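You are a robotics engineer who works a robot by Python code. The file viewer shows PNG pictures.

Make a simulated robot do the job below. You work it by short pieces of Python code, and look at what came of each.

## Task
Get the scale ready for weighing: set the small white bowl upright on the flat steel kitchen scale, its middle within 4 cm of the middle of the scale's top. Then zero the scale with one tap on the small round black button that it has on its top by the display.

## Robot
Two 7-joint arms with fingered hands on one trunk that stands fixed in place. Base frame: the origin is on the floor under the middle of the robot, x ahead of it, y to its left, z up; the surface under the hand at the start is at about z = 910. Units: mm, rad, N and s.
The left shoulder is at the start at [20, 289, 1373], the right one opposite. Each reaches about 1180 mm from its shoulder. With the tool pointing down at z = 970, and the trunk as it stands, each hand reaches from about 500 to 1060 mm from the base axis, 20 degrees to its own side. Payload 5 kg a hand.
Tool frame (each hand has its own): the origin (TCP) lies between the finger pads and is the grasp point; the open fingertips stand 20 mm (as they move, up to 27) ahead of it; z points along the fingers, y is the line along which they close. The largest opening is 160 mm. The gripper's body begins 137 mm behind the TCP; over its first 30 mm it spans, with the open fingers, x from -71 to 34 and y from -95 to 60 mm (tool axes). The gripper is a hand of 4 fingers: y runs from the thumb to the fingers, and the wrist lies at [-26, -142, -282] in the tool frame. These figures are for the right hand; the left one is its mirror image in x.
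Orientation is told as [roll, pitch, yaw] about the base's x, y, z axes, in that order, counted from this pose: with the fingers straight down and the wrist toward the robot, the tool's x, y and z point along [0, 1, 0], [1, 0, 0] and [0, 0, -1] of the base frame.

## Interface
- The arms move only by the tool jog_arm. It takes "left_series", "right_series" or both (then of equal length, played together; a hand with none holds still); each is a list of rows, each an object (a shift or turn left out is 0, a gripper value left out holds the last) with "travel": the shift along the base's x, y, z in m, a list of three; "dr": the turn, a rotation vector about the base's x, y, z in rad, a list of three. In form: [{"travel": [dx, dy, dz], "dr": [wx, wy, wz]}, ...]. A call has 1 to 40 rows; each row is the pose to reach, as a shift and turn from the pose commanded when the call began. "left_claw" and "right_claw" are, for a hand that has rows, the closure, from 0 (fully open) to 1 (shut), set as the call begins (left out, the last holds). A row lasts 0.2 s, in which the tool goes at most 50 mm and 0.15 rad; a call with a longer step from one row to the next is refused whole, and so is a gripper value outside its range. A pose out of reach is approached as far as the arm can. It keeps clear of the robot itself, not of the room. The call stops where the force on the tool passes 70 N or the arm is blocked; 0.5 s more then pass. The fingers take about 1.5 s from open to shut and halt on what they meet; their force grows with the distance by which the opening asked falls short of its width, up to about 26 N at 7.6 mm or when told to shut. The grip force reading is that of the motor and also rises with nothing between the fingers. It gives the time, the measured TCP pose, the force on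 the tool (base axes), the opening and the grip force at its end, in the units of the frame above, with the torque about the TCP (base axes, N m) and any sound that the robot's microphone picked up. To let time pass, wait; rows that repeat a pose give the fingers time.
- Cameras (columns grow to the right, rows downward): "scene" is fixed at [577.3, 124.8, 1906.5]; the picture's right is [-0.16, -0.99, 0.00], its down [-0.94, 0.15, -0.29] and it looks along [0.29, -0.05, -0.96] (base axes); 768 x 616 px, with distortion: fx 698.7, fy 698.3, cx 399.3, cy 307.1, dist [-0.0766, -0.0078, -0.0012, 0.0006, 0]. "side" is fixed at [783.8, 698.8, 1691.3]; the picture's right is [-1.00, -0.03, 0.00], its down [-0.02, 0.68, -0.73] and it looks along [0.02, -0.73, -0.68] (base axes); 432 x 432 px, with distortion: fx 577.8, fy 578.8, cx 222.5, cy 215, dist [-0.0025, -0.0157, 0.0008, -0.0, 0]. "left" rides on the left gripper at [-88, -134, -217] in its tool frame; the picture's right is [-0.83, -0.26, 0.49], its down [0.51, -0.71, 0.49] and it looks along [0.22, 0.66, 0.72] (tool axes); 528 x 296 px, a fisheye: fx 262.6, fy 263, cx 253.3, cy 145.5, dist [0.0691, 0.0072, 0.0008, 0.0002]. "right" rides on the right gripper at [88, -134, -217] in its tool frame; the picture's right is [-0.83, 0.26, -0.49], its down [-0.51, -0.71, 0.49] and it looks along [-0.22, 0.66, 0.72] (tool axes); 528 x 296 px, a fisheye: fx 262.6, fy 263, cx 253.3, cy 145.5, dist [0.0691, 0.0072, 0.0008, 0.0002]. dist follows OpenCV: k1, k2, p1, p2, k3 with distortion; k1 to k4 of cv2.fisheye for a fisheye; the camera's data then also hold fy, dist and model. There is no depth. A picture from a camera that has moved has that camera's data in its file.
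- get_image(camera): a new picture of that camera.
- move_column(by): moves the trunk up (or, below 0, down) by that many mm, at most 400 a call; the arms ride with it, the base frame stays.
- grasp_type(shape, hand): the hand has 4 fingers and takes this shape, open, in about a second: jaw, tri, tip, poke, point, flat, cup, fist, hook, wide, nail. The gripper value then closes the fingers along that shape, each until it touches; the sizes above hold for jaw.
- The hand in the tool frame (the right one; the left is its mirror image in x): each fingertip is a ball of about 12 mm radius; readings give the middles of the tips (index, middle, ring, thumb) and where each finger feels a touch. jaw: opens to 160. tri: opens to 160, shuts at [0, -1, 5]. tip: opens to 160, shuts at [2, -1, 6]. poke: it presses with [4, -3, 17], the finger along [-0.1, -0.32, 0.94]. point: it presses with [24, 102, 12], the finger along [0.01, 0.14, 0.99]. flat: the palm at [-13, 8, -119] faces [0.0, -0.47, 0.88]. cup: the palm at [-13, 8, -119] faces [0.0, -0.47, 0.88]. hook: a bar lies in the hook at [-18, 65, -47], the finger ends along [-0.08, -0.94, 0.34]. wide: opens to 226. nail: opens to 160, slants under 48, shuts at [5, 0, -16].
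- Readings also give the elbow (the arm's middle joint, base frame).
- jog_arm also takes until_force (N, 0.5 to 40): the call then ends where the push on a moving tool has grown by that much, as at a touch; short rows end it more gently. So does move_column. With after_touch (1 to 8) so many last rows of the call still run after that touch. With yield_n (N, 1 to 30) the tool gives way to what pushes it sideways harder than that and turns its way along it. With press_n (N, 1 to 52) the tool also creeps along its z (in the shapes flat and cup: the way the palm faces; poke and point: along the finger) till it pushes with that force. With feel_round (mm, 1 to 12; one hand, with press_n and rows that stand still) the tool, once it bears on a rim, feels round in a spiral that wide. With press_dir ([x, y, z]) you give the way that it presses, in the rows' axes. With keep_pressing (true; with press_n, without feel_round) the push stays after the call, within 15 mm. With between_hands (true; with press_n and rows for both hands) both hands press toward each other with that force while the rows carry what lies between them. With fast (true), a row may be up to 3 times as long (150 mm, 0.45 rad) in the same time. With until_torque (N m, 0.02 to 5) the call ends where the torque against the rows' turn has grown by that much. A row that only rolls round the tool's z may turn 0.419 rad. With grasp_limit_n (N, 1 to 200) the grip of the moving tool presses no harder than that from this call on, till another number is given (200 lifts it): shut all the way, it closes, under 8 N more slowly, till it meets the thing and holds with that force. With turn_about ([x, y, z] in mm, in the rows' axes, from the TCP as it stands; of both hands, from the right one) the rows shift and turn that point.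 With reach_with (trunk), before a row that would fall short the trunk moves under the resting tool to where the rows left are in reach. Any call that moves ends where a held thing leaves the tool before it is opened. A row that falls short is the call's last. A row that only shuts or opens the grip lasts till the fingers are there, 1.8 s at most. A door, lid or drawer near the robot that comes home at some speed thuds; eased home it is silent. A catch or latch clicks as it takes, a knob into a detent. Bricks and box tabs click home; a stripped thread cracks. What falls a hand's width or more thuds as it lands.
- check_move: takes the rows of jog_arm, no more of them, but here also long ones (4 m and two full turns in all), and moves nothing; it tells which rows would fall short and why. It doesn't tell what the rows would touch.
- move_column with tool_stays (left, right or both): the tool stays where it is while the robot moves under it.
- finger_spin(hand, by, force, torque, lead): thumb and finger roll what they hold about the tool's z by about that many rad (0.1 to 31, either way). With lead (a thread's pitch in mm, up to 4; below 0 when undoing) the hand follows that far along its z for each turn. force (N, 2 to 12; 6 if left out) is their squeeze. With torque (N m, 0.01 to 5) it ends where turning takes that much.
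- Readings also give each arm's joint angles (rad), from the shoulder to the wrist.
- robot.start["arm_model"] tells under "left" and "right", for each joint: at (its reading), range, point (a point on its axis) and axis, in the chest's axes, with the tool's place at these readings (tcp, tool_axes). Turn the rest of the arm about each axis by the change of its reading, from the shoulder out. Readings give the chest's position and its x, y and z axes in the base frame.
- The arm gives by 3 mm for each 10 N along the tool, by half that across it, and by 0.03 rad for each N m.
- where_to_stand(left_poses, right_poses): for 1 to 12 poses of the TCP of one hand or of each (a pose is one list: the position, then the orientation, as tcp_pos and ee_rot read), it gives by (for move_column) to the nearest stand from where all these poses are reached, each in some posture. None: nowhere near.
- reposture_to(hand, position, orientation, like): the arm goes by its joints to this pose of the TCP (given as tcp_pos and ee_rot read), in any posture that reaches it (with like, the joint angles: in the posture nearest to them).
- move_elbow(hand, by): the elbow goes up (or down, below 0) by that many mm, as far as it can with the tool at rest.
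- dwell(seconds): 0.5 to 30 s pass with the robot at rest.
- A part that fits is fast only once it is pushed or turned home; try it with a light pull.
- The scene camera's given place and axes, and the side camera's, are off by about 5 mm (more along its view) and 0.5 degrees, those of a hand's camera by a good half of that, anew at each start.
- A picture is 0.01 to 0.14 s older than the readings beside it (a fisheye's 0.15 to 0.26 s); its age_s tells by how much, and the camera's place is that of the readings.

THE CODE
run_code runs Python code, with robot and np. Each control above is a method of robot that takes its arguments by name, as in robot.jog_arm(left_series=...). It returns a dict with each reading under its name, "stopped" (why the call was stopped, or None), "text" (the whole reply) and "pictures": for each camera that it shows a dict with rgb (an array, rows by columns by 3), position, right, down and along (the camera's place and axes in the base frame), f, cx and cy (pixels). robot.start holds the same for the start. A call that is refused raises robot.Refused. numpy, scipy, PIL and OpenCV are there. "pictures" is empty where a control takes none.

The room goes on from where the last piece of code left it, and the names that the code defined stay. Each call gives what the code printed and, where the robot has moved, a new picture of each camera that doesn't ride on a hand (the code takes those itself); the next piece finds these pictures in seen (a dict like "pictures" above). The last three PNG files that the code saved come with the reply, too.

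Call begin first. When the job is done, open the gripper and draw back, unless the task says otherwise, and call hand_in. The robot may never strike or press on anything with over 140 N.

Request:
begin()

```text
The code runs in /workdir/runs/start0.
t: 0.0
left_tcp_pos: [763.6, 400.8, 1158.6]
left_ee_rot: [-0.001, 0.001, 0.0]
left_contact_force: [0.4, -0.5, -0.2]
left_wrist_torque: [0.0, -0.01, -0.03]
left_grip_width: 159.7
left_grip_force: 0.0
left_shape: jaw
left_fingertips: [[-10.8, 91.0, 4.9], [19.7, 92.6, 6.4], [48.4, 91.9, -0.3], [-0.2, -92.5, 3.4]]
left_joint angles: [2.545, 0.269, -0.061, 1.73, -0.175, -0.154, -0.101]
left_elbow: [290.2, 408.6, 1712.1]
right_tcp_pos: [618.3, -196.6, 1125.6]
right_ee_rot: [0.0, 0.003, -0.002]
right_contact_force: [-0.9, 0.1, 0.8]
right_wrist_torque: [0.03, 0.0, 0.01]
right_grip_width: 159.8
right_grip_force: 0.1
right_shape: jaw
right_fingertips: [[10.2, 91.5, 4.1], [-19.4, 92.4, 5.5], [-47.5, 93.1, -0.2], [-0.2, -92.6, 3.4]]
right_joint angles: [2.7, -0.115, 0.096, 2.203, 0.204, 0.162, -0.056]
right_elbow: [239.1, -234.6, 1760.9]
trunk travel left (down, up): [-375.0, 315.0]
chest position: [9.7, 1.9, 1372.2]
chest axes: [[1.0, 0.0, -0.0073], [0.0, 1.0, -0.0015], [0.0073, 0.0015, 1.0]]
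at 0 s; pictures: scene, side
```

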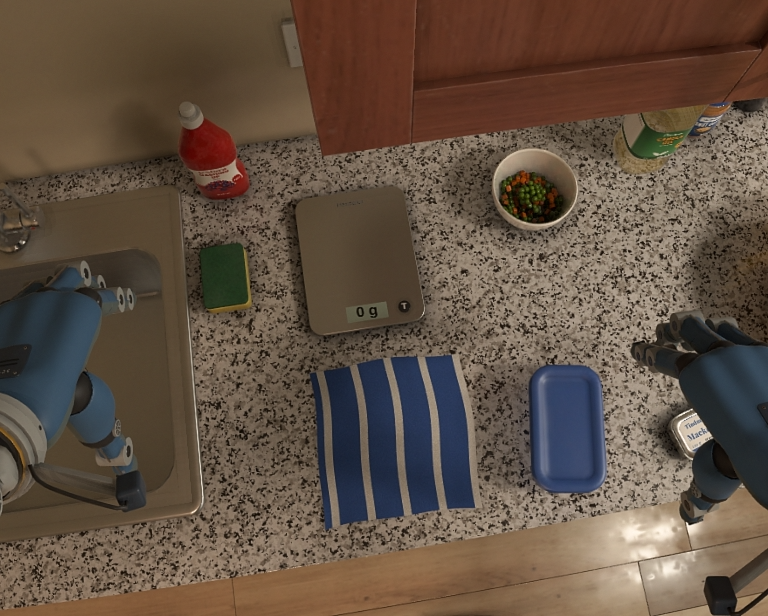

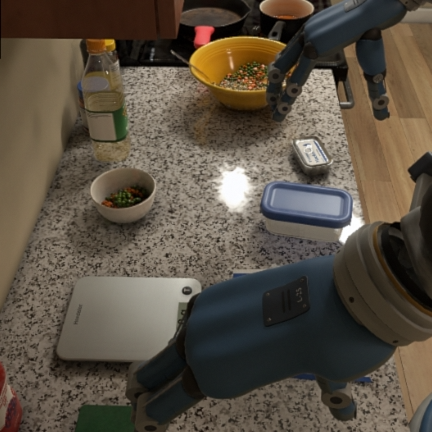

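```python
import cv2, json
from PIL import Image
print(robot.start.keys())
P0=robot.start['pictures']
for k,v in P0.items():
    print(k,{a:(b if a!='rgb' else b.shape) for a,b in v.items()})
def save(rgb,name,box=None,s=1):
    im=Image.fromarray(rgb)
    if box: im=im.crop(box)
    if s!=1: im=im.resize((int(im.width*s),int(im.height*s)),Image.BICUBIC)
    im.save(name)
r=robot.get_image(camera='right'); print(r.keys())
PR=r['pictures']['right']; print({a:(b if a!='rgb' else b.shape) for a,b in PR.items()})
PL=robot.get_image(camera='left')['pictures']['left']
save(P0['scene']['rgb'],'a.png',(270,120,620,360),3)
save(PR['rgb'],'b.png',None,2)
save(PL['rgb'],'c.png',None,2)
print(robot.start['arm_model'])
```

```text
dict_keys(['stopped', 'text', 't', 'left_tcp_pos', 'left_ee_rot', 'left_contact_force', 'left_wrist_torque', 'left_grip_width', 'left_grip_force', 'left_shape', 'left_fingertips', 'left_joint angles', 'left_elbow', 'right_tcp_pos', 'right_ee_rot', 'right_contact_force', 'right_wrist_torque', 'right_grip_width', 'right_grip_force', 'right_shape', 'right_fingertips', 'right_joint angles', 'right_elbow', 'trunk travel left (down, up)', 'chest position', 'chest axes', 'pictures', 'arm_model'])
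scene {'position': array([ 577.3,  124.8, 1906.5]), 'right': array([-0.1619, -0.9868,  0.    ]), 'down': array([-0.9443,  0.155 , -0.2902]), 'along': array([ 0.2864, -0.047 , -0.957 ]), 'f': 698.7, 'cx': 399.3, 'cy': 307.1, 'fy': 698.3, 'dist': array([-0.0766, -0.0078, -0.0012,  0.0006,  0.    ]), 'model': 'radial', 'age_s': 0.056, 'rgb': (616, 768, 3)}
right {'position': array([ 484.2, -110.1, 1342.9]), 'right': array([ 0.2603, -0.8337,  0.4871]), 'down': array([-0.7092, -0.5074, -0.4895]), 'along': array([ 0.6552, -0.2181, -0.7233]), 'f': 262.6, 'cx': 253.3, 'cy': 145.5, 'fy': 263.0, 'dist': array([0.0691, 0.0072, 0.0008, 0.0002]), 'model': 'fisheye', 'age_s': 0.158, 'rgb': (296, 528, 3)}
left {'position': array([ 630.9,  314.4, 1378. ]), 'right': array([-0.2575, -0.8357, -0.4852]), 'down': array([-0.7109,  0.5039, -0.4906]), 'along': array([ 0.6545,  0.2186, -0.7238]), 'f': 262.6, 'cx': 253.3, 'cy': 145.5, 'fy': 263.0, 'dist': array([0.0691, 0.0072, 0.0008, 0.0002]), 'model': 'fisheye', 'age_s': 0.236, 'rgb': (296, 528, 3)}
side {'position': array([ 783.8,  698.8, 1691.3]), 'right': array([-0.9995, -0.031 ,  0.    ]), 'down': array([-0.0211,  0.6789, -0.734 ]), 'along': array([ 0.0228, -0.7336, -0.6792]), 'f': 577.8, 'cx': 222.5, 'cy': 215.0, 'fy': 578.8, 'dist': array([-0.0025, -0.0157,  0.0008, -0.    ,  0.    ]), 'model': 'radial', 'age_s': 0.069, 'rgb': (432, 432, 3)}
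dict_keys(['stopped', 'text', 'taken', 'pictures'])
{'position': array([ 484.2, -110.1, 1342.9]), 'right': array([ 0.2603, -0.8337,  0.4871]), 'down': array([-0.7092, -0.5074, -0.4895]), 'along': array([ 0.6552, -0.2181, -0.7233]), 'f': 262.6, 'cx': 253.3, 'cy': 145.5, 'fy': 263.0, 'dist': array([0.0691, 0.0072, 0.0008, 0.0002]), 'model': 'fisheye', 'age_s': 0.158, 'rgb': (296, 528, 3)}
{'left': {'at': [2.54434, 0.26878, -0.06074, 1.7298, -0.17471, -0.15307, -0.10175], 'range': [[-1.15192, 2.96706], [-0.40143, 2.56563], [-2.56563, 2.56563], [0.03491, 2.51327], [-2.86234, 2.86234], [-2.00713, 2.00713], [-3.00197, 3.00197]], 'point': [[9.9, 206.2, 1.3], [9.9, 287.0, 1.4], [81.9, 322.5, 109.0], [278.2, 407.3, 340.2], [396.8, 418.9, 273.6], [600.4, 423.6, 80.3], [634.1, 423.7, 36.9]], 'axis': [[0.0, -1.0, -0.0015], [-0.831, -0.0008, 0.5563], [-0.5363, -0.2644, -0.8015], [-0.1979, 0.9626, -0.1851], [-0.7252, -0.0168, 0.6883], [0.0803, -0.9949, 0.0604], [-0.6125, -0.0015, 0.7905]], 'slides': [False, False, False, False, False, False, False], 'tcp': [746.6, 397.7, -199.7], 'tool_axes': [[-0.0001, 1.0, 0.0018], [0.9999, 0.0, 0.0135], [0.0135, 0.0018, -0.9999]]}, 'right': {'at': [2.69985, -0.11467, 0.09652, 2.2033, 0.20403, 0.16197, -0.05515], 'range': [[-1.15192, 2.96706], [-0.40143, 2.56563], [-2.56563, 2.56563], [0.03491, 2.51327], [-2.86234, 2.86234], [-2.00713, 2.00713], [-3.00197, 3.00197]], 'point': [[9.9, -210.3, 0.7], [9.9, -291.1, 0.6], [66.0, -276.0, 121.5], [228.0, -237.2, 388.8], [321.2, -230.7, 289.1], [455.2, -227.6, 42.5], [488.8, -227.5, -1.0]], 'axis': [[0.0, -1.0, -0.0015], [0.9071, 0.0006, -0.4209], [0.4181, 0.113, 0.9013], [-0.1354, 0.9889, -0.0612], [0.4773, 0.011, -0.8787], [-0.0433, -0.9984, -0.036], [0.6126, 0.0019, -0.7904]], 'slides': [False, False, False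, False, False, False, False], 'tcp': [601.4, -200.5, -237.4], 'tool_axes': [[-0.0003, 1.0, 0.0022], [0.9999, 0.0003, 0.0136], [0.0136, 0.0022, -0.9999]]}}
at 0 s; pictures: a.png, b.png, c.png
```

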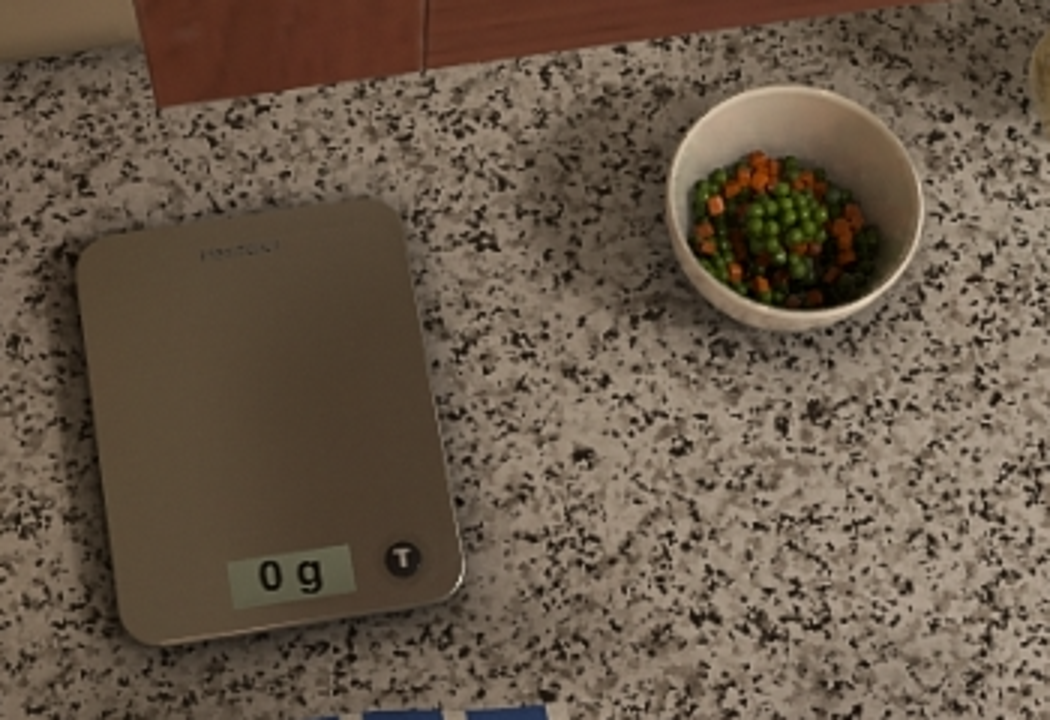

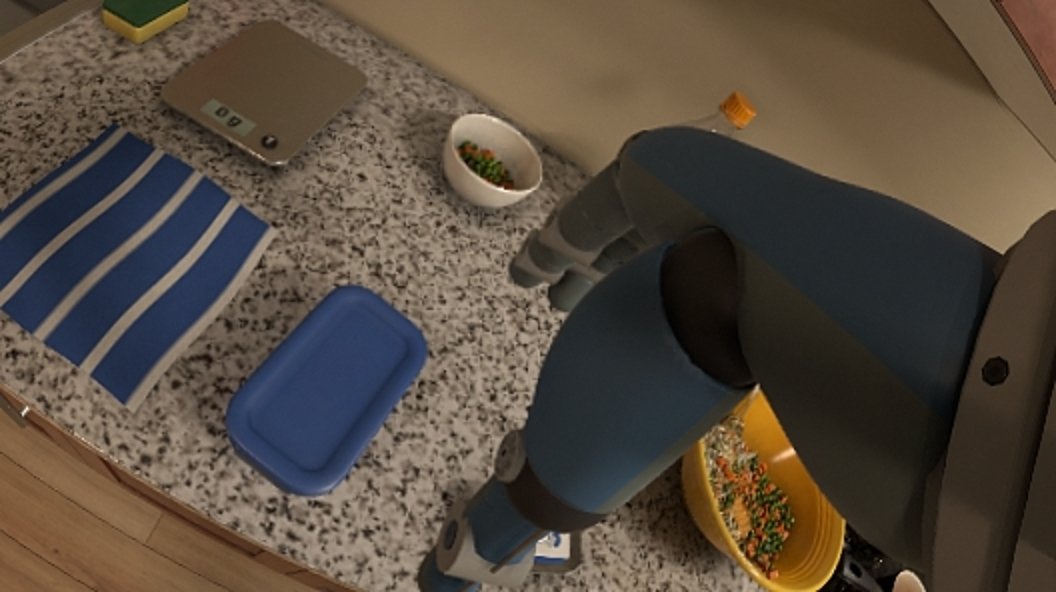

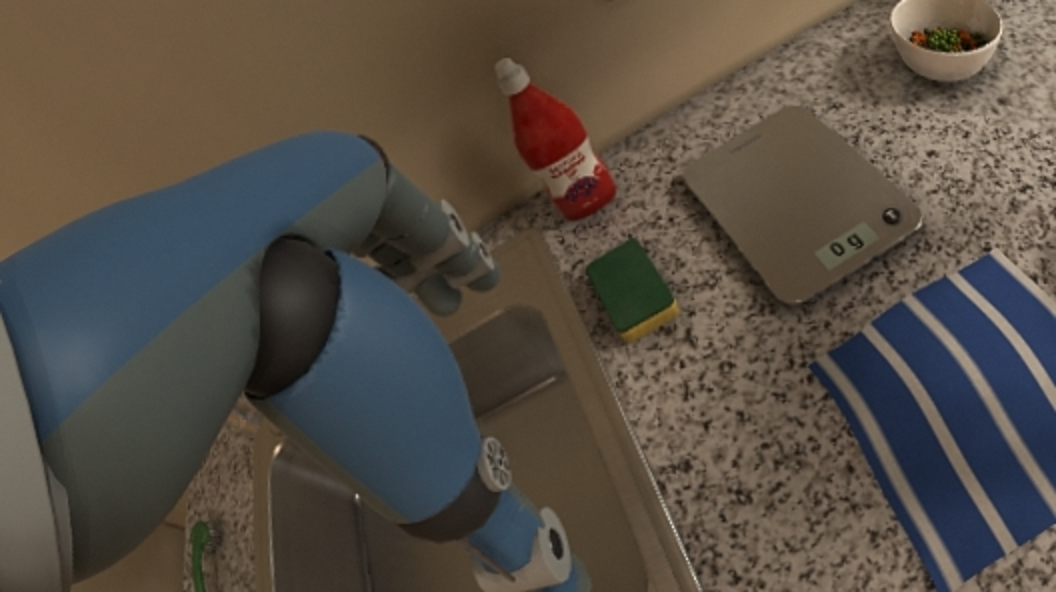

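```python
from scipy.optimize import least_squares
from scipy.spatial.transform import Rotation as Rot
def KD(c): return np.array([[c['f'],0,c['cx']],[0,c['fy'],c['cy']],[0,0,1.]]),np.array(c['dist'],float)
def Rc(c): return np.array([c['right'],c['down'],c['along']]).T
def ray(c,u,v):
    K,D=KD(c); p=np.array([[[u,v]]],float)
    n=(cv2.fisheye.undistortPoints(p,K,D) if c['model']=='fisheye' else cv2.undistortPoints(p,K,D))[0,0]
    d=Rc(c)@np.array([n[0],n[1],1]); return np.array(c['position'],float),d/np.linalg.norm(d)
def onz(c,u,v,z):
    o,d=ray(c,u,v); return o+d*(z-o[2])/d[2]
def proj(c,P):
    K,D=KD(c); P=np.atleast_2d(P).astype(float); Q=(P-c['position'])@Rc(c)
    if c['model']=='fisheye': return cv2.fisheye.projectPoints(Q[:,None,:],np.zeros(3),np.zeros(3),K,D)[0][:,0]
    return cv2.projectPoints(Q,np.zeros(3),np.zeros(3),K,D)[0][:,0]
def tri(obs):
    A=np.zeros((3,3));b=np.zeros(3)
    for c,u,v in obs:
        o,d=ray(c,u,v);M=np.eye(3)-np.outer(d,d);A+=M;b+=M@o
    p=np.linalg.solve(A,b)
    return p.round(1),[ (proj(c,p)[0]-[u,v]).round(1).tolist() for c,u,v in obs]
S=P0['scene'];D_=P0['side']
print('button',tri([(S,404,306.2),(D_,187,290.5),(PR,134.3,70.8),(PL,446,107.7)]))
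print('bowl rim',tri([(S,535,187),(D_,123,188.5),(PR,247.5,76.5),(PL,473,9)]))
for u,v in [(492.5,187),(577.5,187),(535,148.5),(535,224)]: print(onz(S,u,v,970).round())
for u,v in [(294,199),(402,183),(427,319),(312,336)]: print('scale',onz(S,u,v,928).round())
print('cab',tri([(S,322.5,155),(D_,178,38)]))
for z in (1300,1350,1400): print(z,onz(S,322.5,155,z).round(),onz(S,740,100,z).round(),onz(D_,178,38,z).round(),onz(D_,2,38,z).round())
save(D_['rgb'],'a.png',None,2.5)
save(S['rgb'],'b.png',(384,0,768,308),2.5)
```

```text
button (array([865.6,  67.5, 930. ]), [[2.0, 2.4], [-1.1, 0.3], [0.1, -0.9], [-0.8, -0.0]])
bowl rim (array([1004.2, -149.9,  972.4]), [[0.8, 2.1], [-0.9, -1.1], [0.8, -0.9], [-0.6, 1.6]])
[1019.  -88.  970.]
[ 999. -213.  970.]
[1072. -165.  970.]
[ 950. -137.  970.]
scale [1068.  209.  928.]
scale [1068.   40.  928.]
scale [846.  40. 928.]
scale [847. 209. 928.]
cab (array([ 849.9,  140.4, 1422.9]), [[0.1, 4.4], [-2.9, -1.8]])
1300 [ 924.  144. 1300.] [ 921. -286. 1300.] [ 875. -110. 1300.] [1138. -102. 1300.]
1350 [ 895.  142. 1350.] [ 893. -252. 1350.] [ 864.   -6. 1350.] [1093.   -0. 1350.]
1400 [ 867.  141. 1400.] [ 864. -218. 1400.] [ 852.   97. 1400.] [1048.  102. 1400.]
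at 0 s; pictures: a.png, b.png
```

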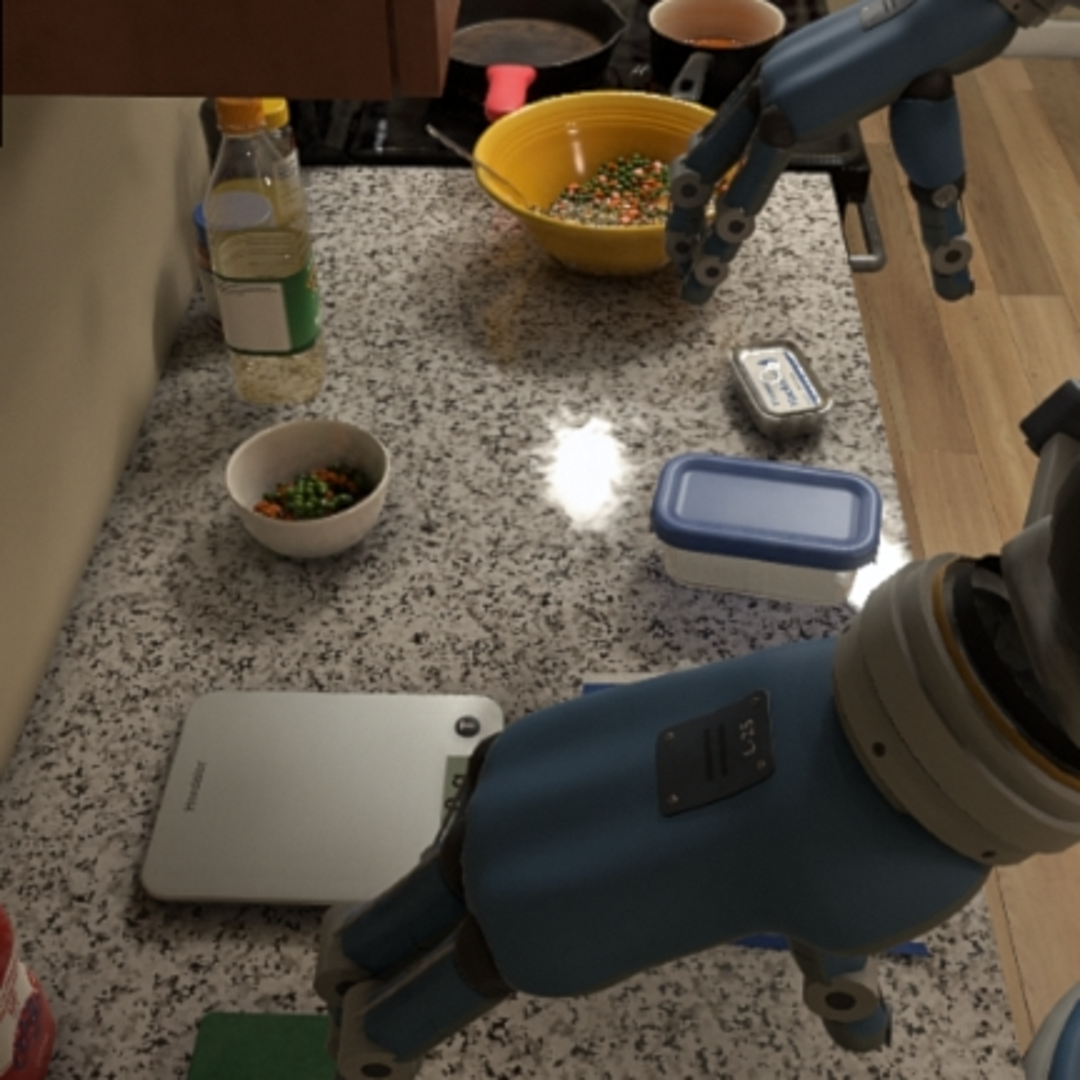

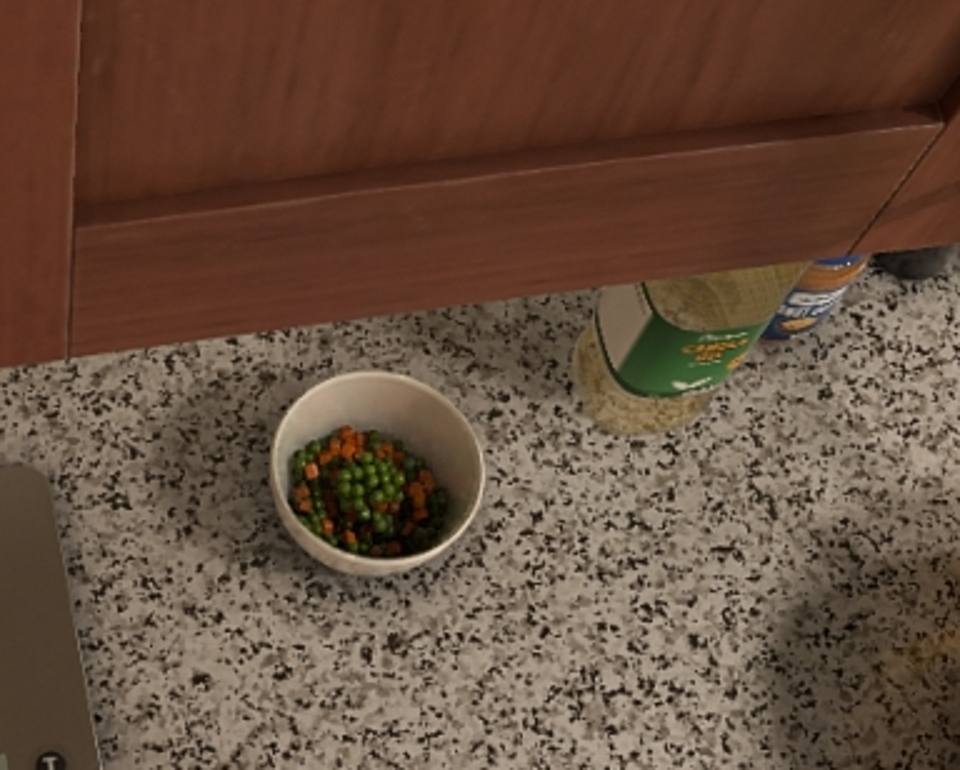

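```python
R0=np.array([[0,1,0],[1,0,0],[0,0,-1.]]).T
def Rof(e): return Rot.from_euler('xyz',e).as_matrix()@R0
st=dict(robot.start)
def upd(r,show=None):
    global st
    st.update({k:v for k,v in r.items() if k!='pictures'})
    if show:
        h=show
        print('t',r.get('t'),'stop',r.get('stopped'),'pos',r[h+'_tcp_pos'],'rot',r[h+'_ee_rot'],'F',r[h+'_contact_force'],'T',r[h+'_wrist_torque'],'w',r[h+'_grip_width'],'gf',r[h+'_grip_force'])
    return r
def rows_to(h,pos,e=None,step=25,astep=0.07,hold=0,ease=False):
    p0=np.array(st[h+'_tcp_pos'],float);e0=st[h+'_ee_rot']
    d=np.array(pos,float)-p0
    w=np.zeros(3) if e is None else (Rot.from_euler('xyz',e)*Rot.from_euler('xyz',e0).inv()).as_rotvec()
    n=int(max(1,np.ceil(np.linalg.norm(d)/step),np.ceil(np.linalg.norm(w)/astep)))
    s=np.arange(1,n+1)/n
    if ease:
        n=int(np.ceil(n*1.57)); s=(1-np.cos(np.pi*np.arange(1,n+1)/n))/2
    rows=[{'travel':(d*k/1000).tolist(),'dr':(w*k).tolist()} for k in s]
    return rows+[rows[-1]]*hold
def go(h,pos,e=None,step=25,astep=0.07,hold=0,ease=False,**kw):
    return upd(robot.jog_arm(**{h+'_series':rows_to(h,pos,e,step,astep,hold,ease)},**kw),h)
for pitch in (0,-0.1,-0.15,-0.2):
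    r=robot.where_to_stand(right_poses=[[1005,-150,955,0,pitch,0.05],[1005,-150,1015,0,pitch,0.05],[953,124,1010,0,pitch,0.3],[953,124,970,0,pitch,0.3]])
    print(pitch,r['text'])
r=robot.check_move(right_series=rows_to('right',[1005,-150,955],[0,-0.15,0.05],step=2000,astep=3));print(r['text'])
r=robot.check_move(right_series=rows_to('right',[953,124,975],[0,-0.15,0.3],step=2000,astep=3));print(r['text'])
```

```text
0 by: None
-0.1 by: None
-0.15 by: None
-0.2 by: None
every row is in reach
right fingertips at the last pose, as now bent (base frame): [[1093.0, -136.0, 965.0], [1096.0, -166.0, 965.0], [1098.0, -195.0, 971.0], [912.0, -156.0, 939.0]]
every row is in reach
right fingertips at the last pose, as now bent (base frame): [[1035.0, 160.0, 985.0], [1045.0, 132.0, 985.0], [1053.0, 104.0, 991.0], [864.0, 95.0, 959.0]]
at 0 s; pictures: scene, side
```

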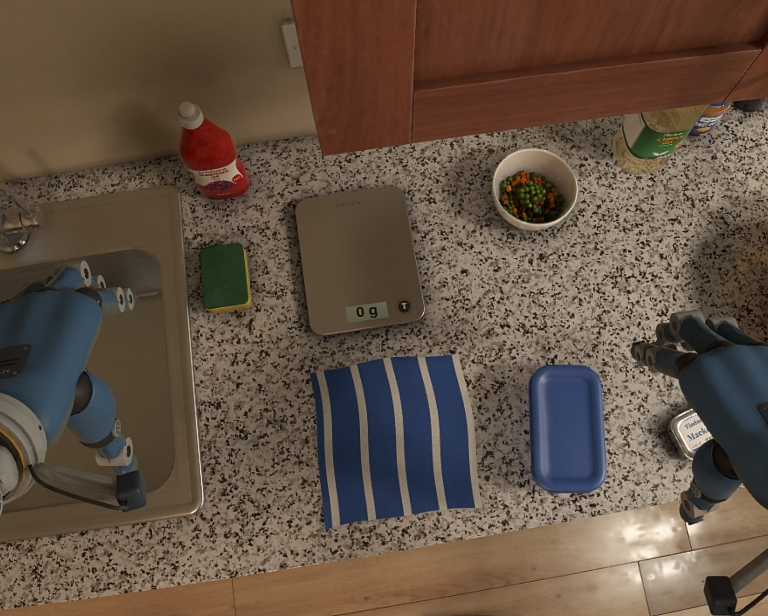

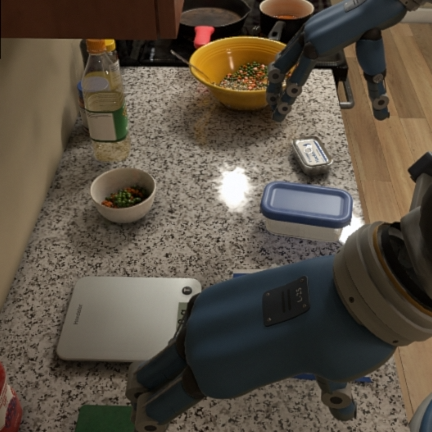

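```python
for pitch in (0,-0.1,-0.15,-0.2,-0.25):
    for p,yw in (([1005,-150,955],0.05),([1005,-150,1015],0.05),([953,124,1010],0.3),([953,124,970],0.3)):
        r=robot.check_move(right_series=rows_to('right',p,[0,pitch,yw],step=2000,astep=3))
        w=robot.where_to_stand(right_poses=[p+[0,pitch,yw]])
        print(pitch,p,r['text'].split('right fingertips')[0].strip()[:260],'|',w['text'])
```

```text
0 [1005, -150, 955] every row is in reach | by: None
0 [1005, -150, 1015] every row is in reach | by: None
0 [953, 124, 1010] right hand would fall short: row 1 (row 1: joint 2 at its end (1 is at the shoulder); short by 14.0 mm and 0.0 rad; no clear posture reaches the last pose from here; it does with the tool turned by [0.471, -0.244, 0.0] rad about the base axes; with reach_with  | by: None
0 [953, 124, 970] right hand would fall short: row 1 (row 1: joint 2 at its end (1 is at the shoulder); short by 19.0 mm and 0.017 rad; no clear posture reaches the last pose from here; it does with the tool turned by [0.157, -0.506, 0.0] rad about the base axes; with reach_wit | by: None
-0.1 [1005, -150, 955] every row is in reach | by: None
-0.1 [1005, -150, 1015] every row is in reach | by: None
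-0.1 [953, 124, 1010] every row is in reach | by: None
-0.1 [953, 124, 970] every row is in reach | by: None
-0.15 [1005, -150, 955] every row is in reach | by: -100.0
-0.15 [1005, -150, 1015] every row is in reach | by: 0.0
-0.15 [953, 124, 1010] every row is in reach | by: None
-0.15 [953, 124, 970] every row is in reach | by: None
-0.2 [1005, -150, 955] every row is in reach | by: -100.0
-0.2 [1005, -150, 1015] every row is in reach | by: -100.0
-0.2 [953, 124, 1010] every row is in reach | by: None
-0.2 [953, 124, 970] every row is in reach | by: None
-0.25 [1005, -150, 955] every row is in reach | by: -100.0
-0.25 [1005, -150, 1015] every row is in reach | by: -100.0
-0.25 [953, 124, 1010] every row is in reach | by: -100.0
-0.25 [953, 124, 970] every row is in reach | by: -100.0
at 0 s; pictures: scene, side
```

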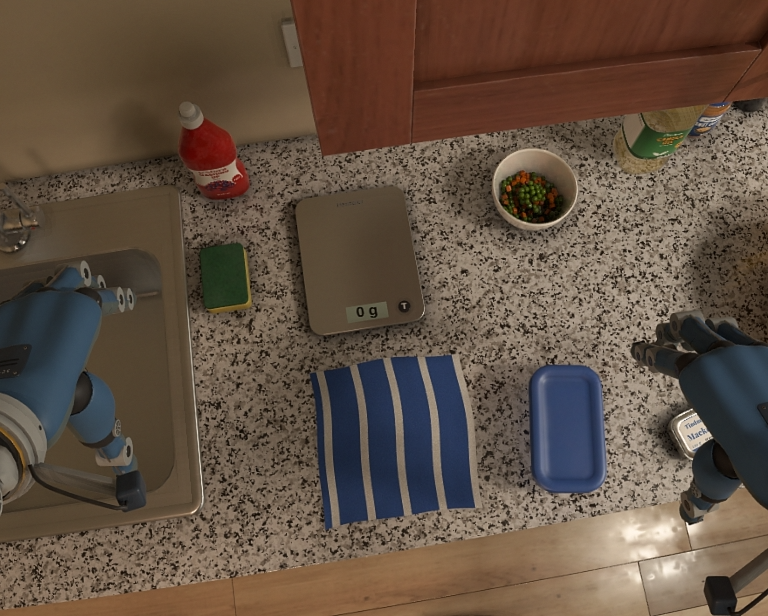

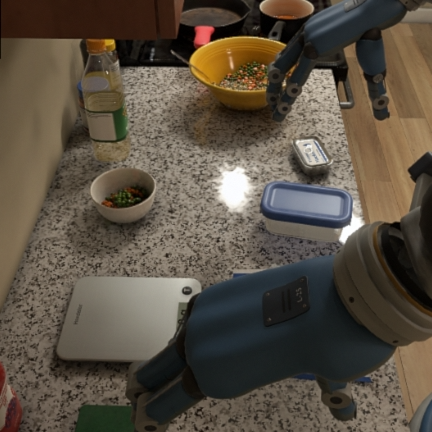

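```python
go('left',[650,430,1180],[0,0,0],step=35)
go('right',[790,-150,1170],[0,-0.15,0.05],step=35)
r=upd(robot.move_column(by=-90),'right'); print(r['text'])
r=upd(robot.grasp_type(shape='tri',hand='right'),'right'); print(r['right_fingertips'])
PR1=robot.get_image(camera='right')['pictures']['right']
PL1=robot.get_image(camera='left')['pictures']['left']
save(PR1['rgb'],'b.png',None,2)
save(PL1['rgb'],'c.png',None,2)
```

```text
t 2.2 stop None pos [650.0, 431.6, 1181.9] rot [-0.001, 0.001, 0.0] F [-0.2, 1.2, 0.1] T [-0.01, -0.03, 0.02] w 159.8 gf 0.0
t 4.7 stop None pos [788.5, -151.1, 1170.6] rot [0.002, -0.15, 0.056] F [-0.1, -0.1, 0.0] T [0.02, -0.02, 0.0] w 159.9 gf 0.0
t 6.5 stop None pos [788.2, -152.9, 1081.2] rot [0.002, -0.15, 0.056] F [0.0, -0.1, -0.6] T [0.01, 0.0, 0.03] w 159.9 gf 0.1
t: 6.5
left_tcp_pos: [647.5, 431.8, 1092.3]
left_ee_rot: [-0.001, 0.001, 0.0]
left_contact_force: [0.6, 0.0, -0.3]
left_wrist_torque: [0.0, 0.01, -0.02]
left_grip_width: 159.8
left_grip_force: 0.0
left_shape: jaw
left_fingertips: [[-10.8, 91.0, 4.9], [19.7, 92.6, 6.4], [48.4, 91.9, -0.3], [-0.2, -92.5, 3.4]]
left_joint angles: [2.787, 0.321, -0.182, 2.028, -0.175, -0.077, -0.194]
left_elbow: [200.4, 435.6, 1669.1]
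right_tcp_pos: [788.2, -152.9, 1081.2]
right_ee_rot: [0.002, -0.15, 0.056]
right_contact_force: [0.0, -0.1, -0.6]
right_wrist_torque: [0.01, 0.0, 0.03]
right_grip_width: 159.9
right_grip_force: 0.1
right_shape: jaw
right_fingertips: [[10.2, 91.5, 4.1], [-19.4, 92.4, 5.5], [-47.5, 93.1, -0.2], [-0.2, -92.6, 3.4]]
right_joint angles: [2.543, -0.162, 0.082, 1.803, 0.178, 0.073, -0.038]
right_elbow: [293.4, -213.6, 1630.7]
trunk travel left (down, up): [-285.0, 405.0]
chest position: [8.7, 2.8, 1282.3]
chest axes: [[1.0, 0.0, -0.0069], [0.0, 1.0, -0.0018], [0.0069, 0.0018, 1.0]]
t 7.3 stop None pos [788.7, -151.1, 1080.4] rot [0.0, -0.15, 0.053] F [-0.5, 0.0, 0.0] T [-0.01, -0.02, -0.02] w 157.9 gf 0.0
[[15.4, 91.3, 4.2], [-14.8, 91.9, 6.2], [-45.2, -11.8, -78.6], [-0.2, -92.6, 3.4]]
at 7 s; pictures: scene, side, b.png, c.png
```

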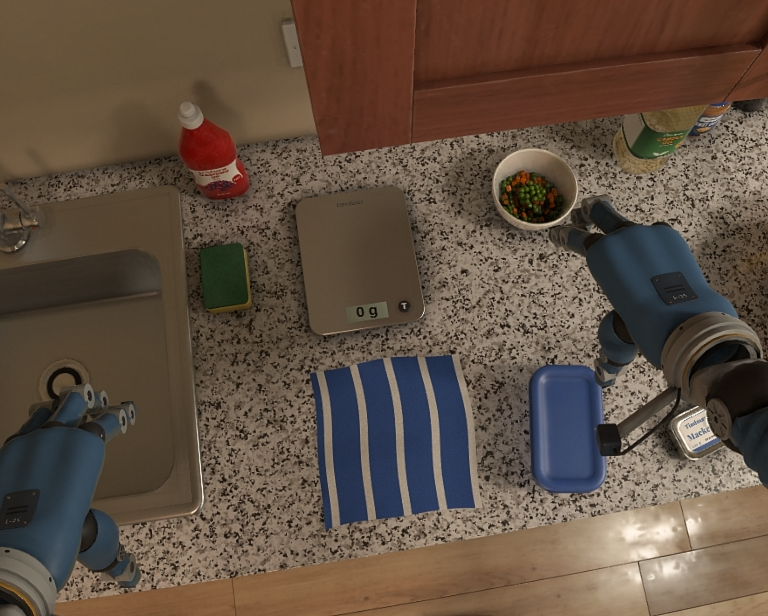

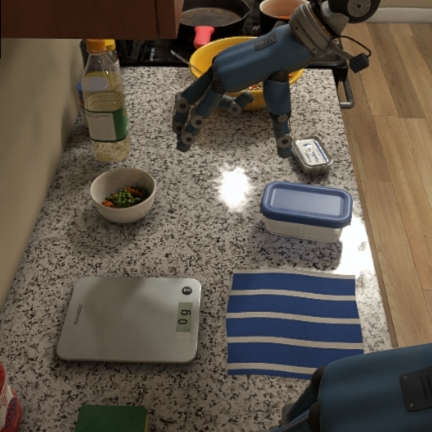

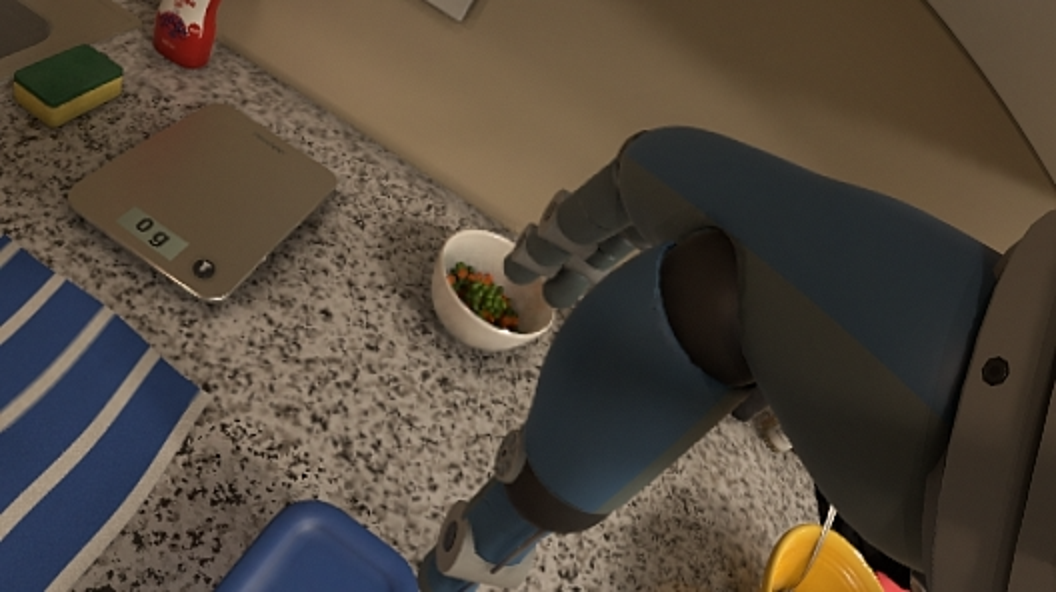

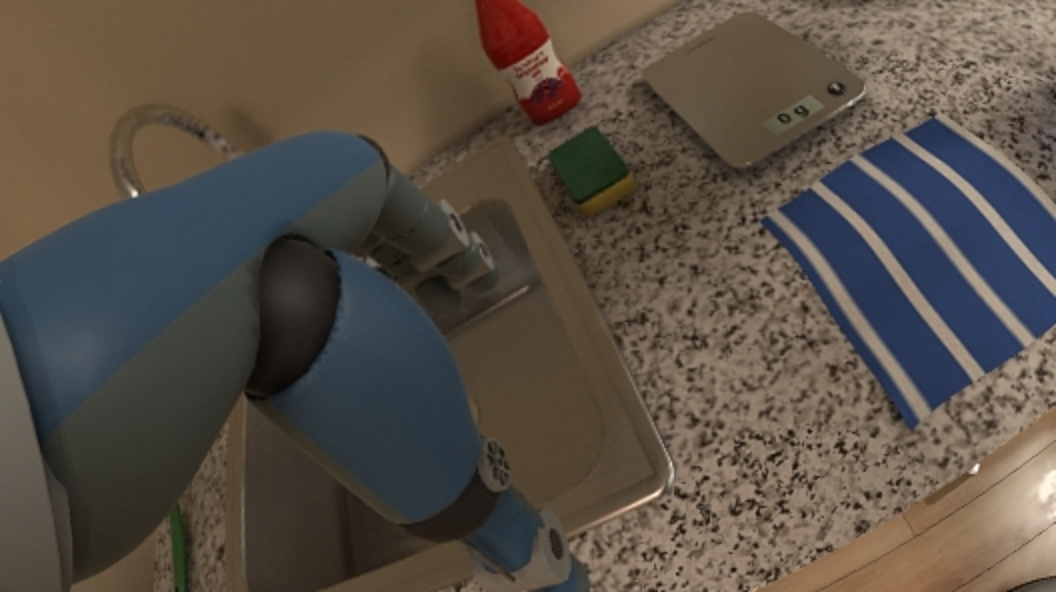

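```python
S1=seen['scene'];D1=seen['side']
X0,X1,Y0,Y1=540,1160,-420,380
def rect(c,z=910,res=1.5):
    xs=np.arange(X1,X0,-res);ys=np.arange(Y1,Y0,-res)
    G=np.stack(np.meshgrid(xs,ys,indexing='ij'),-1).reshape(-1,2)
    P=np.c_[G,np.full(len(G),z)]
    uv=proj(c,P).reshape(len(xs),len(ys),2).astype(np.float32)
    return cv2.remap(c['rgb'],uv[...,0],uv[...,1],cv2.INTER_CUBIC)
def matches(a,b,z=910,res=1.5,W=20,Sr=12):
    A=cv2.cvtColor(rect(a,z,res),cv2.COLOR_RGB2GRAY).astype(np.float32);B=cv2.cvtColor(rect(b,z,res),cv2.COLOR_RGB2GRAY).astype(np.float32)
    mA=A>0;mB=B>0
    A=cv2.GaussianBlur(A,(0,0),1.2)-cv2.GaussianBlur(A,(0,0),6);B=cv2.GaussianBlur(B,(0,0),1.2)-cv2.GaussianBlur(B,(0,0),6)
    out=[]
    for i in range(W+Sr,A.shape[0]-W-Sr,22):
        for j in range(W+Sr,A.shape[1]-W-Sr,22):
            if not(mA[i-W:i+W,j-W:j+W].all() and mB[i-W:i+W,j-W:j+W].all()): continue
            t=A[i-W:i+W+1,j-W:j+W+1]
            if np.median(np.abs(t))<4: continue
            m=cv2.matchTemplate(B[i-W-Sr:i+W+Sr+1,j-W-Sr:j+W+Sr+1],t,cv2.TM_CCOEFF_NORMED)
            k=np.unravel_index(m.argmax(),m.shape)
            if m[k]<0.72 or min(k)==0 or max(k)==2*Sr: continue
            f=lambda l,c,r:0.5*(l-r)/(l-2*c+r)
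            di=k[0]-Sr+f(m[k[0]-1,k[1]],m[k],m[k[0]+1,k[1]]);dj=k[1]-Sr+f(m[k[0],k[1]-1],m[k],m[k[0],k[1]+1])
            pa=[X1-i*res,Y1-j*res,z];pb=[X1-(i+di)*res,Y1-(j+dj)*res,z]
            if 630<pa[0]<820 and 0<pa[1]<230: continue
            out.append(np.r_[proj(a,pa)[0],proj(b,pb)[0],np.array(pb[:2])-pa[:2]])
    return np.array(out)
views=[('side',D1),('right',PR),('right',PR1),('left',PL),('left',PL1)]
M=[]
for n,c in views:
    m=matches(S1,c);M.append(m);print(n,len(m),np.median(m[:,4:],0).round(1) if len(m) else None,m[:,4:].std(0).round(1) if len(m) else None)
def crop(c,P,half,s):
    u,v=proj(c,P)[0];u=int(u)-half;v=int(v)-half
    return Image.fromarray(c['rgb']).crop((u,v,u+2*half,v+2*half)).resize((2*half*s,2*half*s),Image.BICUBIC),(u,v)
im=Image.new('RGB',(1200,1200))
for k,c in enumerate((S1,D1,PR,PR1)):
    a,o=crop(c,[1005,-150,965],50,6);im.paste(a,((k%2)*600,(k//2)*600));print(o)
im.save('a.png')
```

```text
side 85 [-5.8 -3.5] [1.6 1.6]
right 80 [-5.2 -2.2] [2.8 1.2]
right 67 [-4.2 -2. ] [1.  0.7]
left 93 [-4.8 -3.2] [1.4 0.6]
left 77 [-3.8 -4.4] [3.5 0.5]
(484, 140)
(72, 140)
(196, 27)
(197, 92)
at 7 s; pictures: a.png
```

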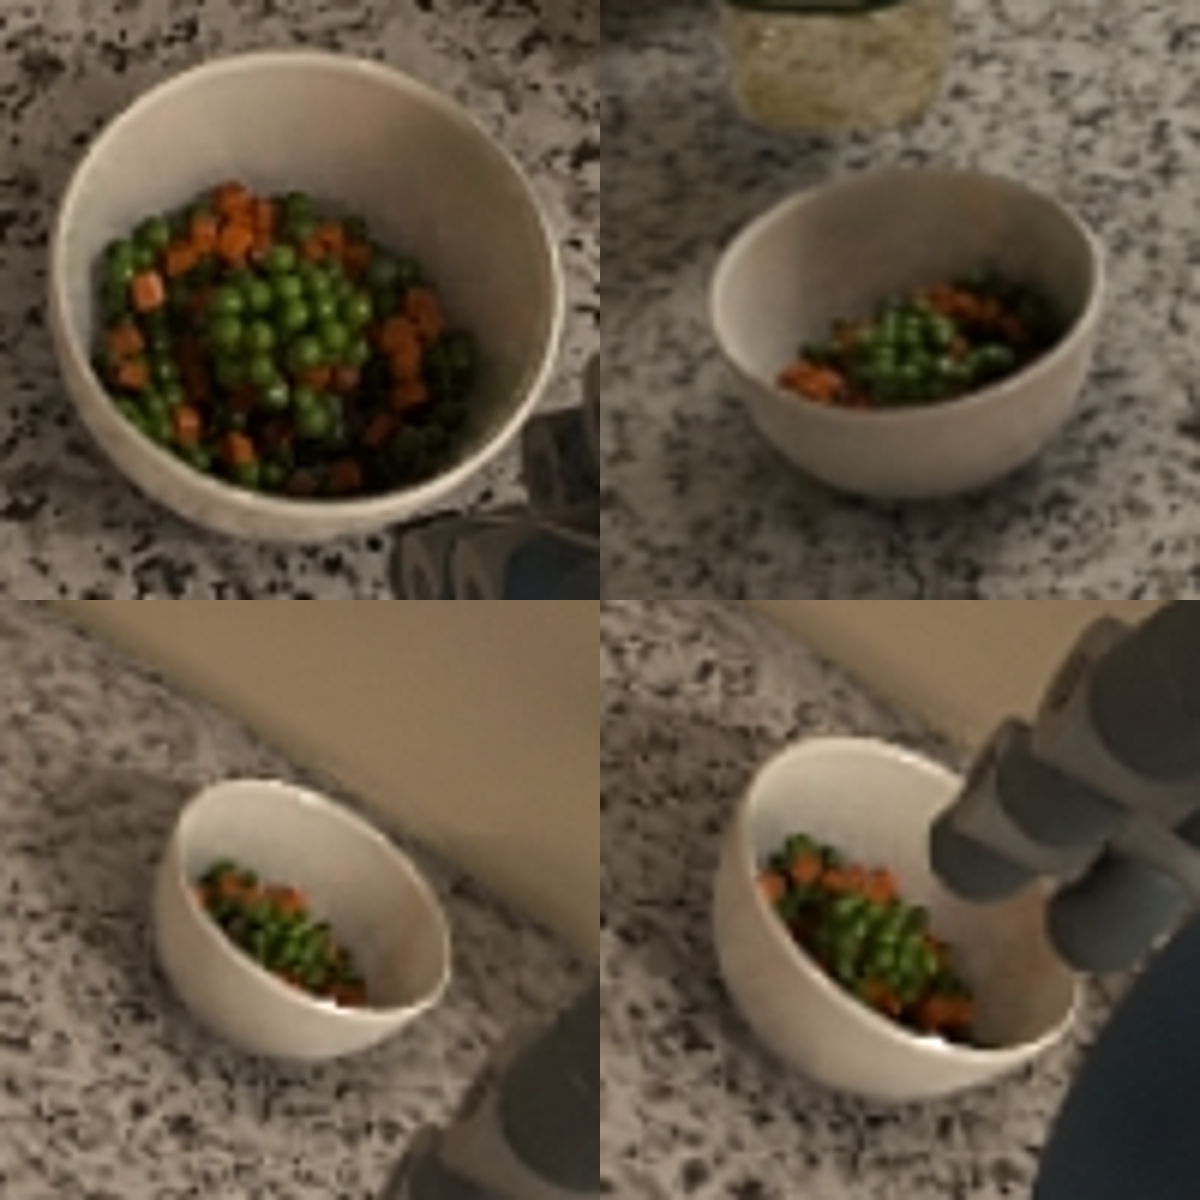

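```python
names=['scene','side','right','left']
def corr(c,x):
    c=dict(c);R=Rc(c);U,_,Vt=np.linalg.svd(R);R=U@Vt
    c['position']=np.array(c['position'])+R@x[:3];R2=R@Rot.from_rotvec(x[3:6]).as_matrix()
    c['right'],c['down'],c['along']=R2.T;return c
def onzs(c,uv,z):
    K,D=KD(c);p=np.ascontiguousarray(uv,float)[:,None,:]
    n=(cv2.fisheye.undistortPoints(p,K,D) if c['model']=='fisheye' else cv2.undistortPoints(p,K,D))[:,0]
    d=np.c_[n,np.ones(len(n))]@Rc(c).T;o=np.array(c['position']);return o+d*((z-o[2])/d[:,2])[:,None]
def res(x):
    X={n:x[6*i:6*i+6] for i,n in enumerate(names)};z=x[24];out=[]
    s=corr(S1,X['scene'])
    for (n,c),m in zip(views,M):
        out.append(((onzs(s,m[:,:2],z)-onzs(corr(c,X[n]),m[:,2:4],z))[:,:2]/2.5).ravel())
    for n,k in zip(names,(1,1,.6,.6)): out.append(X[n]/(np.array([3,3,6,.005,.005,.005])*k))
    out.append([(z-910)/5]);return np.concatenate(out)
x0=np.zeros(25);x0[24]=910
sol=least_squares(res,x0,loss='soft_l1',x_scale=[1,1,1,.001,.001,.001]*4+[1])
CX={n:sol.x[6*i:6*i+6] for i,n in enumerate(names)};ZC=sol.x[24]
print(ZC,{n:v.round(4).tolist() for n,v in CX.items()},np.median(np.abs(sol.fun))*2.5)
C=lambda n,c:corr(c,CX[n])
rim=[(C('scene',S1),(484,140),(0,0),[(58,270),(85,165),(170,82),(290,53),(420,88),(520,180),(560,295),(525,405),(430,480),(320,503),(190,478),(95,390)]),
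(C('side',D1),(72,140),(600,0),[(713,300),(760,222),(850,178),(940,168),(1045,198),(1102,270),(1070,340),(985,395),(880,415),(790,400),(735,360)]),
(C('right',PR),(196,27),(0,600),[(180,830),(200,793),(250,781),(320,803),(400,865),(448,950),(430,998),(370,1015),(290,995),(220,935),(188,880)]),
(C('right',PR1),(197,92),(600,600),[(748,810),(770,760),(840,740),(920,765),(1078,1000),(1040,1043),(980,1052),(900,1035),(820,975),(765,890)])]
def rr(x):
    out=[]
    for c,o,t,pts in rim:
        uv=(np.array(pts)-t)/6+o-0.5
        P=onzs(c,uv,x[2]);out.append(np.linalg.norm(P[:,:2]-x[:2],axis=1)-x[3])
    return np.concatenate(out)
s=least_squares(rr,[1005,-150,972,62]);BOWL=s.x;print('bowl',s.x.round(1),s.fun.std())
print('button',tri([(C('scene',S1),403.8,305.8),(C('side',D1),186.7,290.3),(C('right',PR),134,70.5),(C('left',PL),445.7,107.4),(C('right',PR1),101.7,134),(C('left',PL1),417.6,44)]))
X0,X1,Y0,Y1=820,1090,0,250
im=Image.new('RGB',(1500,540))
for k,c in enumerate((C('scene',S1),C('side',D1),C('right',PR1))): im.paste(Image.fromarray(rect(c,929,0.5)),(500*k,0))
im.save('a.png')
```

```text
913.3021500729442 {'scene': [2.3413, 2.9488, 0.597, -0.0023, 0.0005, -0.0049], 'side': [1.4395, -0.6381, -8.0219, 0.0004, -0.0004, -0.0016], 'right': [0.0991, -0.4683, -3.0964, 0.0004, -0.0001, 0.001], 'left': [0.0021, 0.8146, -0.1945, -0.0008, 0.0007, -0.0018]} 0.2007812181066697
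bowl [1003.6 -149.3  974.8   61.6] 1.2303191878154667
button (array([863.5,  68.2, 932.1]), [[0.1, 0.2], [-0.1, -0.1], [0.3, -0.0], [-0.1, 0.3], [-0.1, -0.1], [0.1, -0.1]])
at 7 s; pictures: a.png
```

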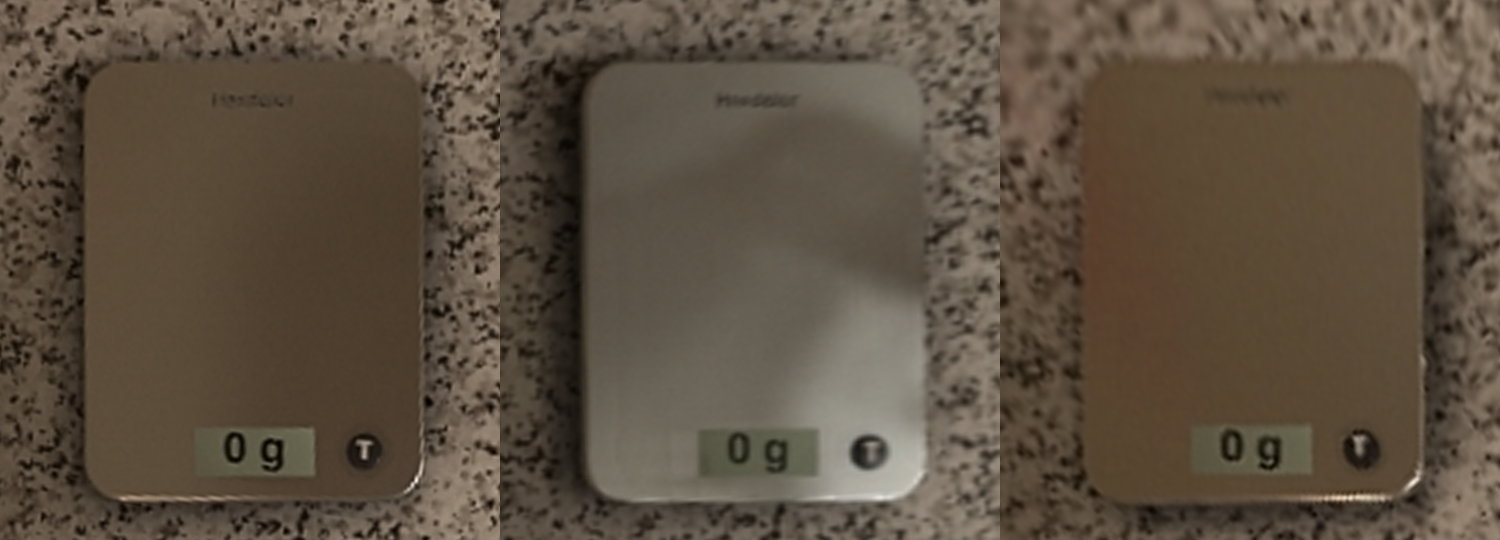

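```python
print('wall',onz(C('scene',S1),290,139,913).round(),onz(C('side',D1),40,198,913).round())
print('oil',onz(C('scene',S1),640,152,913).round())
go('right',[900,-150,1040],[0,-0.12,0.1],step=25)
r=go('right',[1003,-149.3,1015],[0,-0.12,0.1],step=15,hold=1)
print(r['right_elbow'],r['right_joint angles'],r['chest position'])
for yw in (0.2,0.35,0.5):
    rows=rows_to('right',[949,123,1015],[0,-0.12,yw],step=40)
    print(yw,robot.check_move(right_series=rows)['text'][:300])
    print(yw,robot.check_move(right_series=rows_to('right',[949,123,970],[0,-0.12,yw],step=40))['text'][:300])
PR2=robot.get_image(camera='right')['pictures']['right']
save(PR2['rgb'],'b.png',None,2)
```

```text
wall [1175.  203.  913.] [1187. -183.  913.]
oil [1065. -350.  913.]
t 9.0 stop None pos [899.4, -149.7, 1042.1] rot [0.001, -0.121, 0.1] F [0.1, 0.2, 0.3] T [0.02, -0.07, 0.0] w 157.9 gf 0.1
t 12.1 stop None pos [1004.2, -148.5, 1013.4] rot [0.001, -0.121, 0.1] F [0.6, -0.6, 0.2] T [-0.01, -0.01, 0.0] w 157.9 gf 0.0
[436.1, -229.2, 1433.7] [2.002, -0.136, -0.017, 0.89, 0.124, -0.335, -0.056] [11.1, 2.4, 1282.6]
0.2 every row is in reach
right fingertips at the last pose, as now bent (base frame): [[1034.0, 154.0, 1022.0], [1041.0, 125.0, 1021.0], [936.0, 74.0, 1100.0], [858.0, 103.0, 1001.0]]
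0.2 every row is in reach
right fingertips at the last pose, as now bent (base frame): [[1034.0, 154.0, 977.0], [1041.0, 125.0, 976.0], [936.0, 74.0, 1055.0], [858.0, 103.0, 956.0]]
0.35 every row is in reach
right fingertips at the last pose, as now bent (base frame): [[1028.0, 167.0, 1022.0], [1040.0, 139.0, 1021.0], [943.0, 73.0, 1100.0], [862.0, 90.0, 1001.0]]
0.35 every row is in reach
right fingertips at the last pose, as now bent (base frame): [[1028.0, 167.0, 977.0], [1040.0, 139.0, 976.0], [943.0, 73.0, 1055.0], [862.0, 90.0, 956.0]]
0.5 every row is in reach
right fingertips at the last pose, as now bent (base frame): [[1021.0, 178.0, 1022.0], [1036.0, 152.0, 1021.0], [950.0, 73.0, 1100.0], [867.0, 77.0, 1001.0]]
0.5 every row is in reach
right fingertips at the last pose, as now bent (base frame): [[1021.0, 178.0, 977.0], [1036.0, 152.0, 976.0], [950.0, 73.0, 1055.0], [867.0, 77.0, 956.0]]
at 12 s; pictures: scene, side, b.png
```

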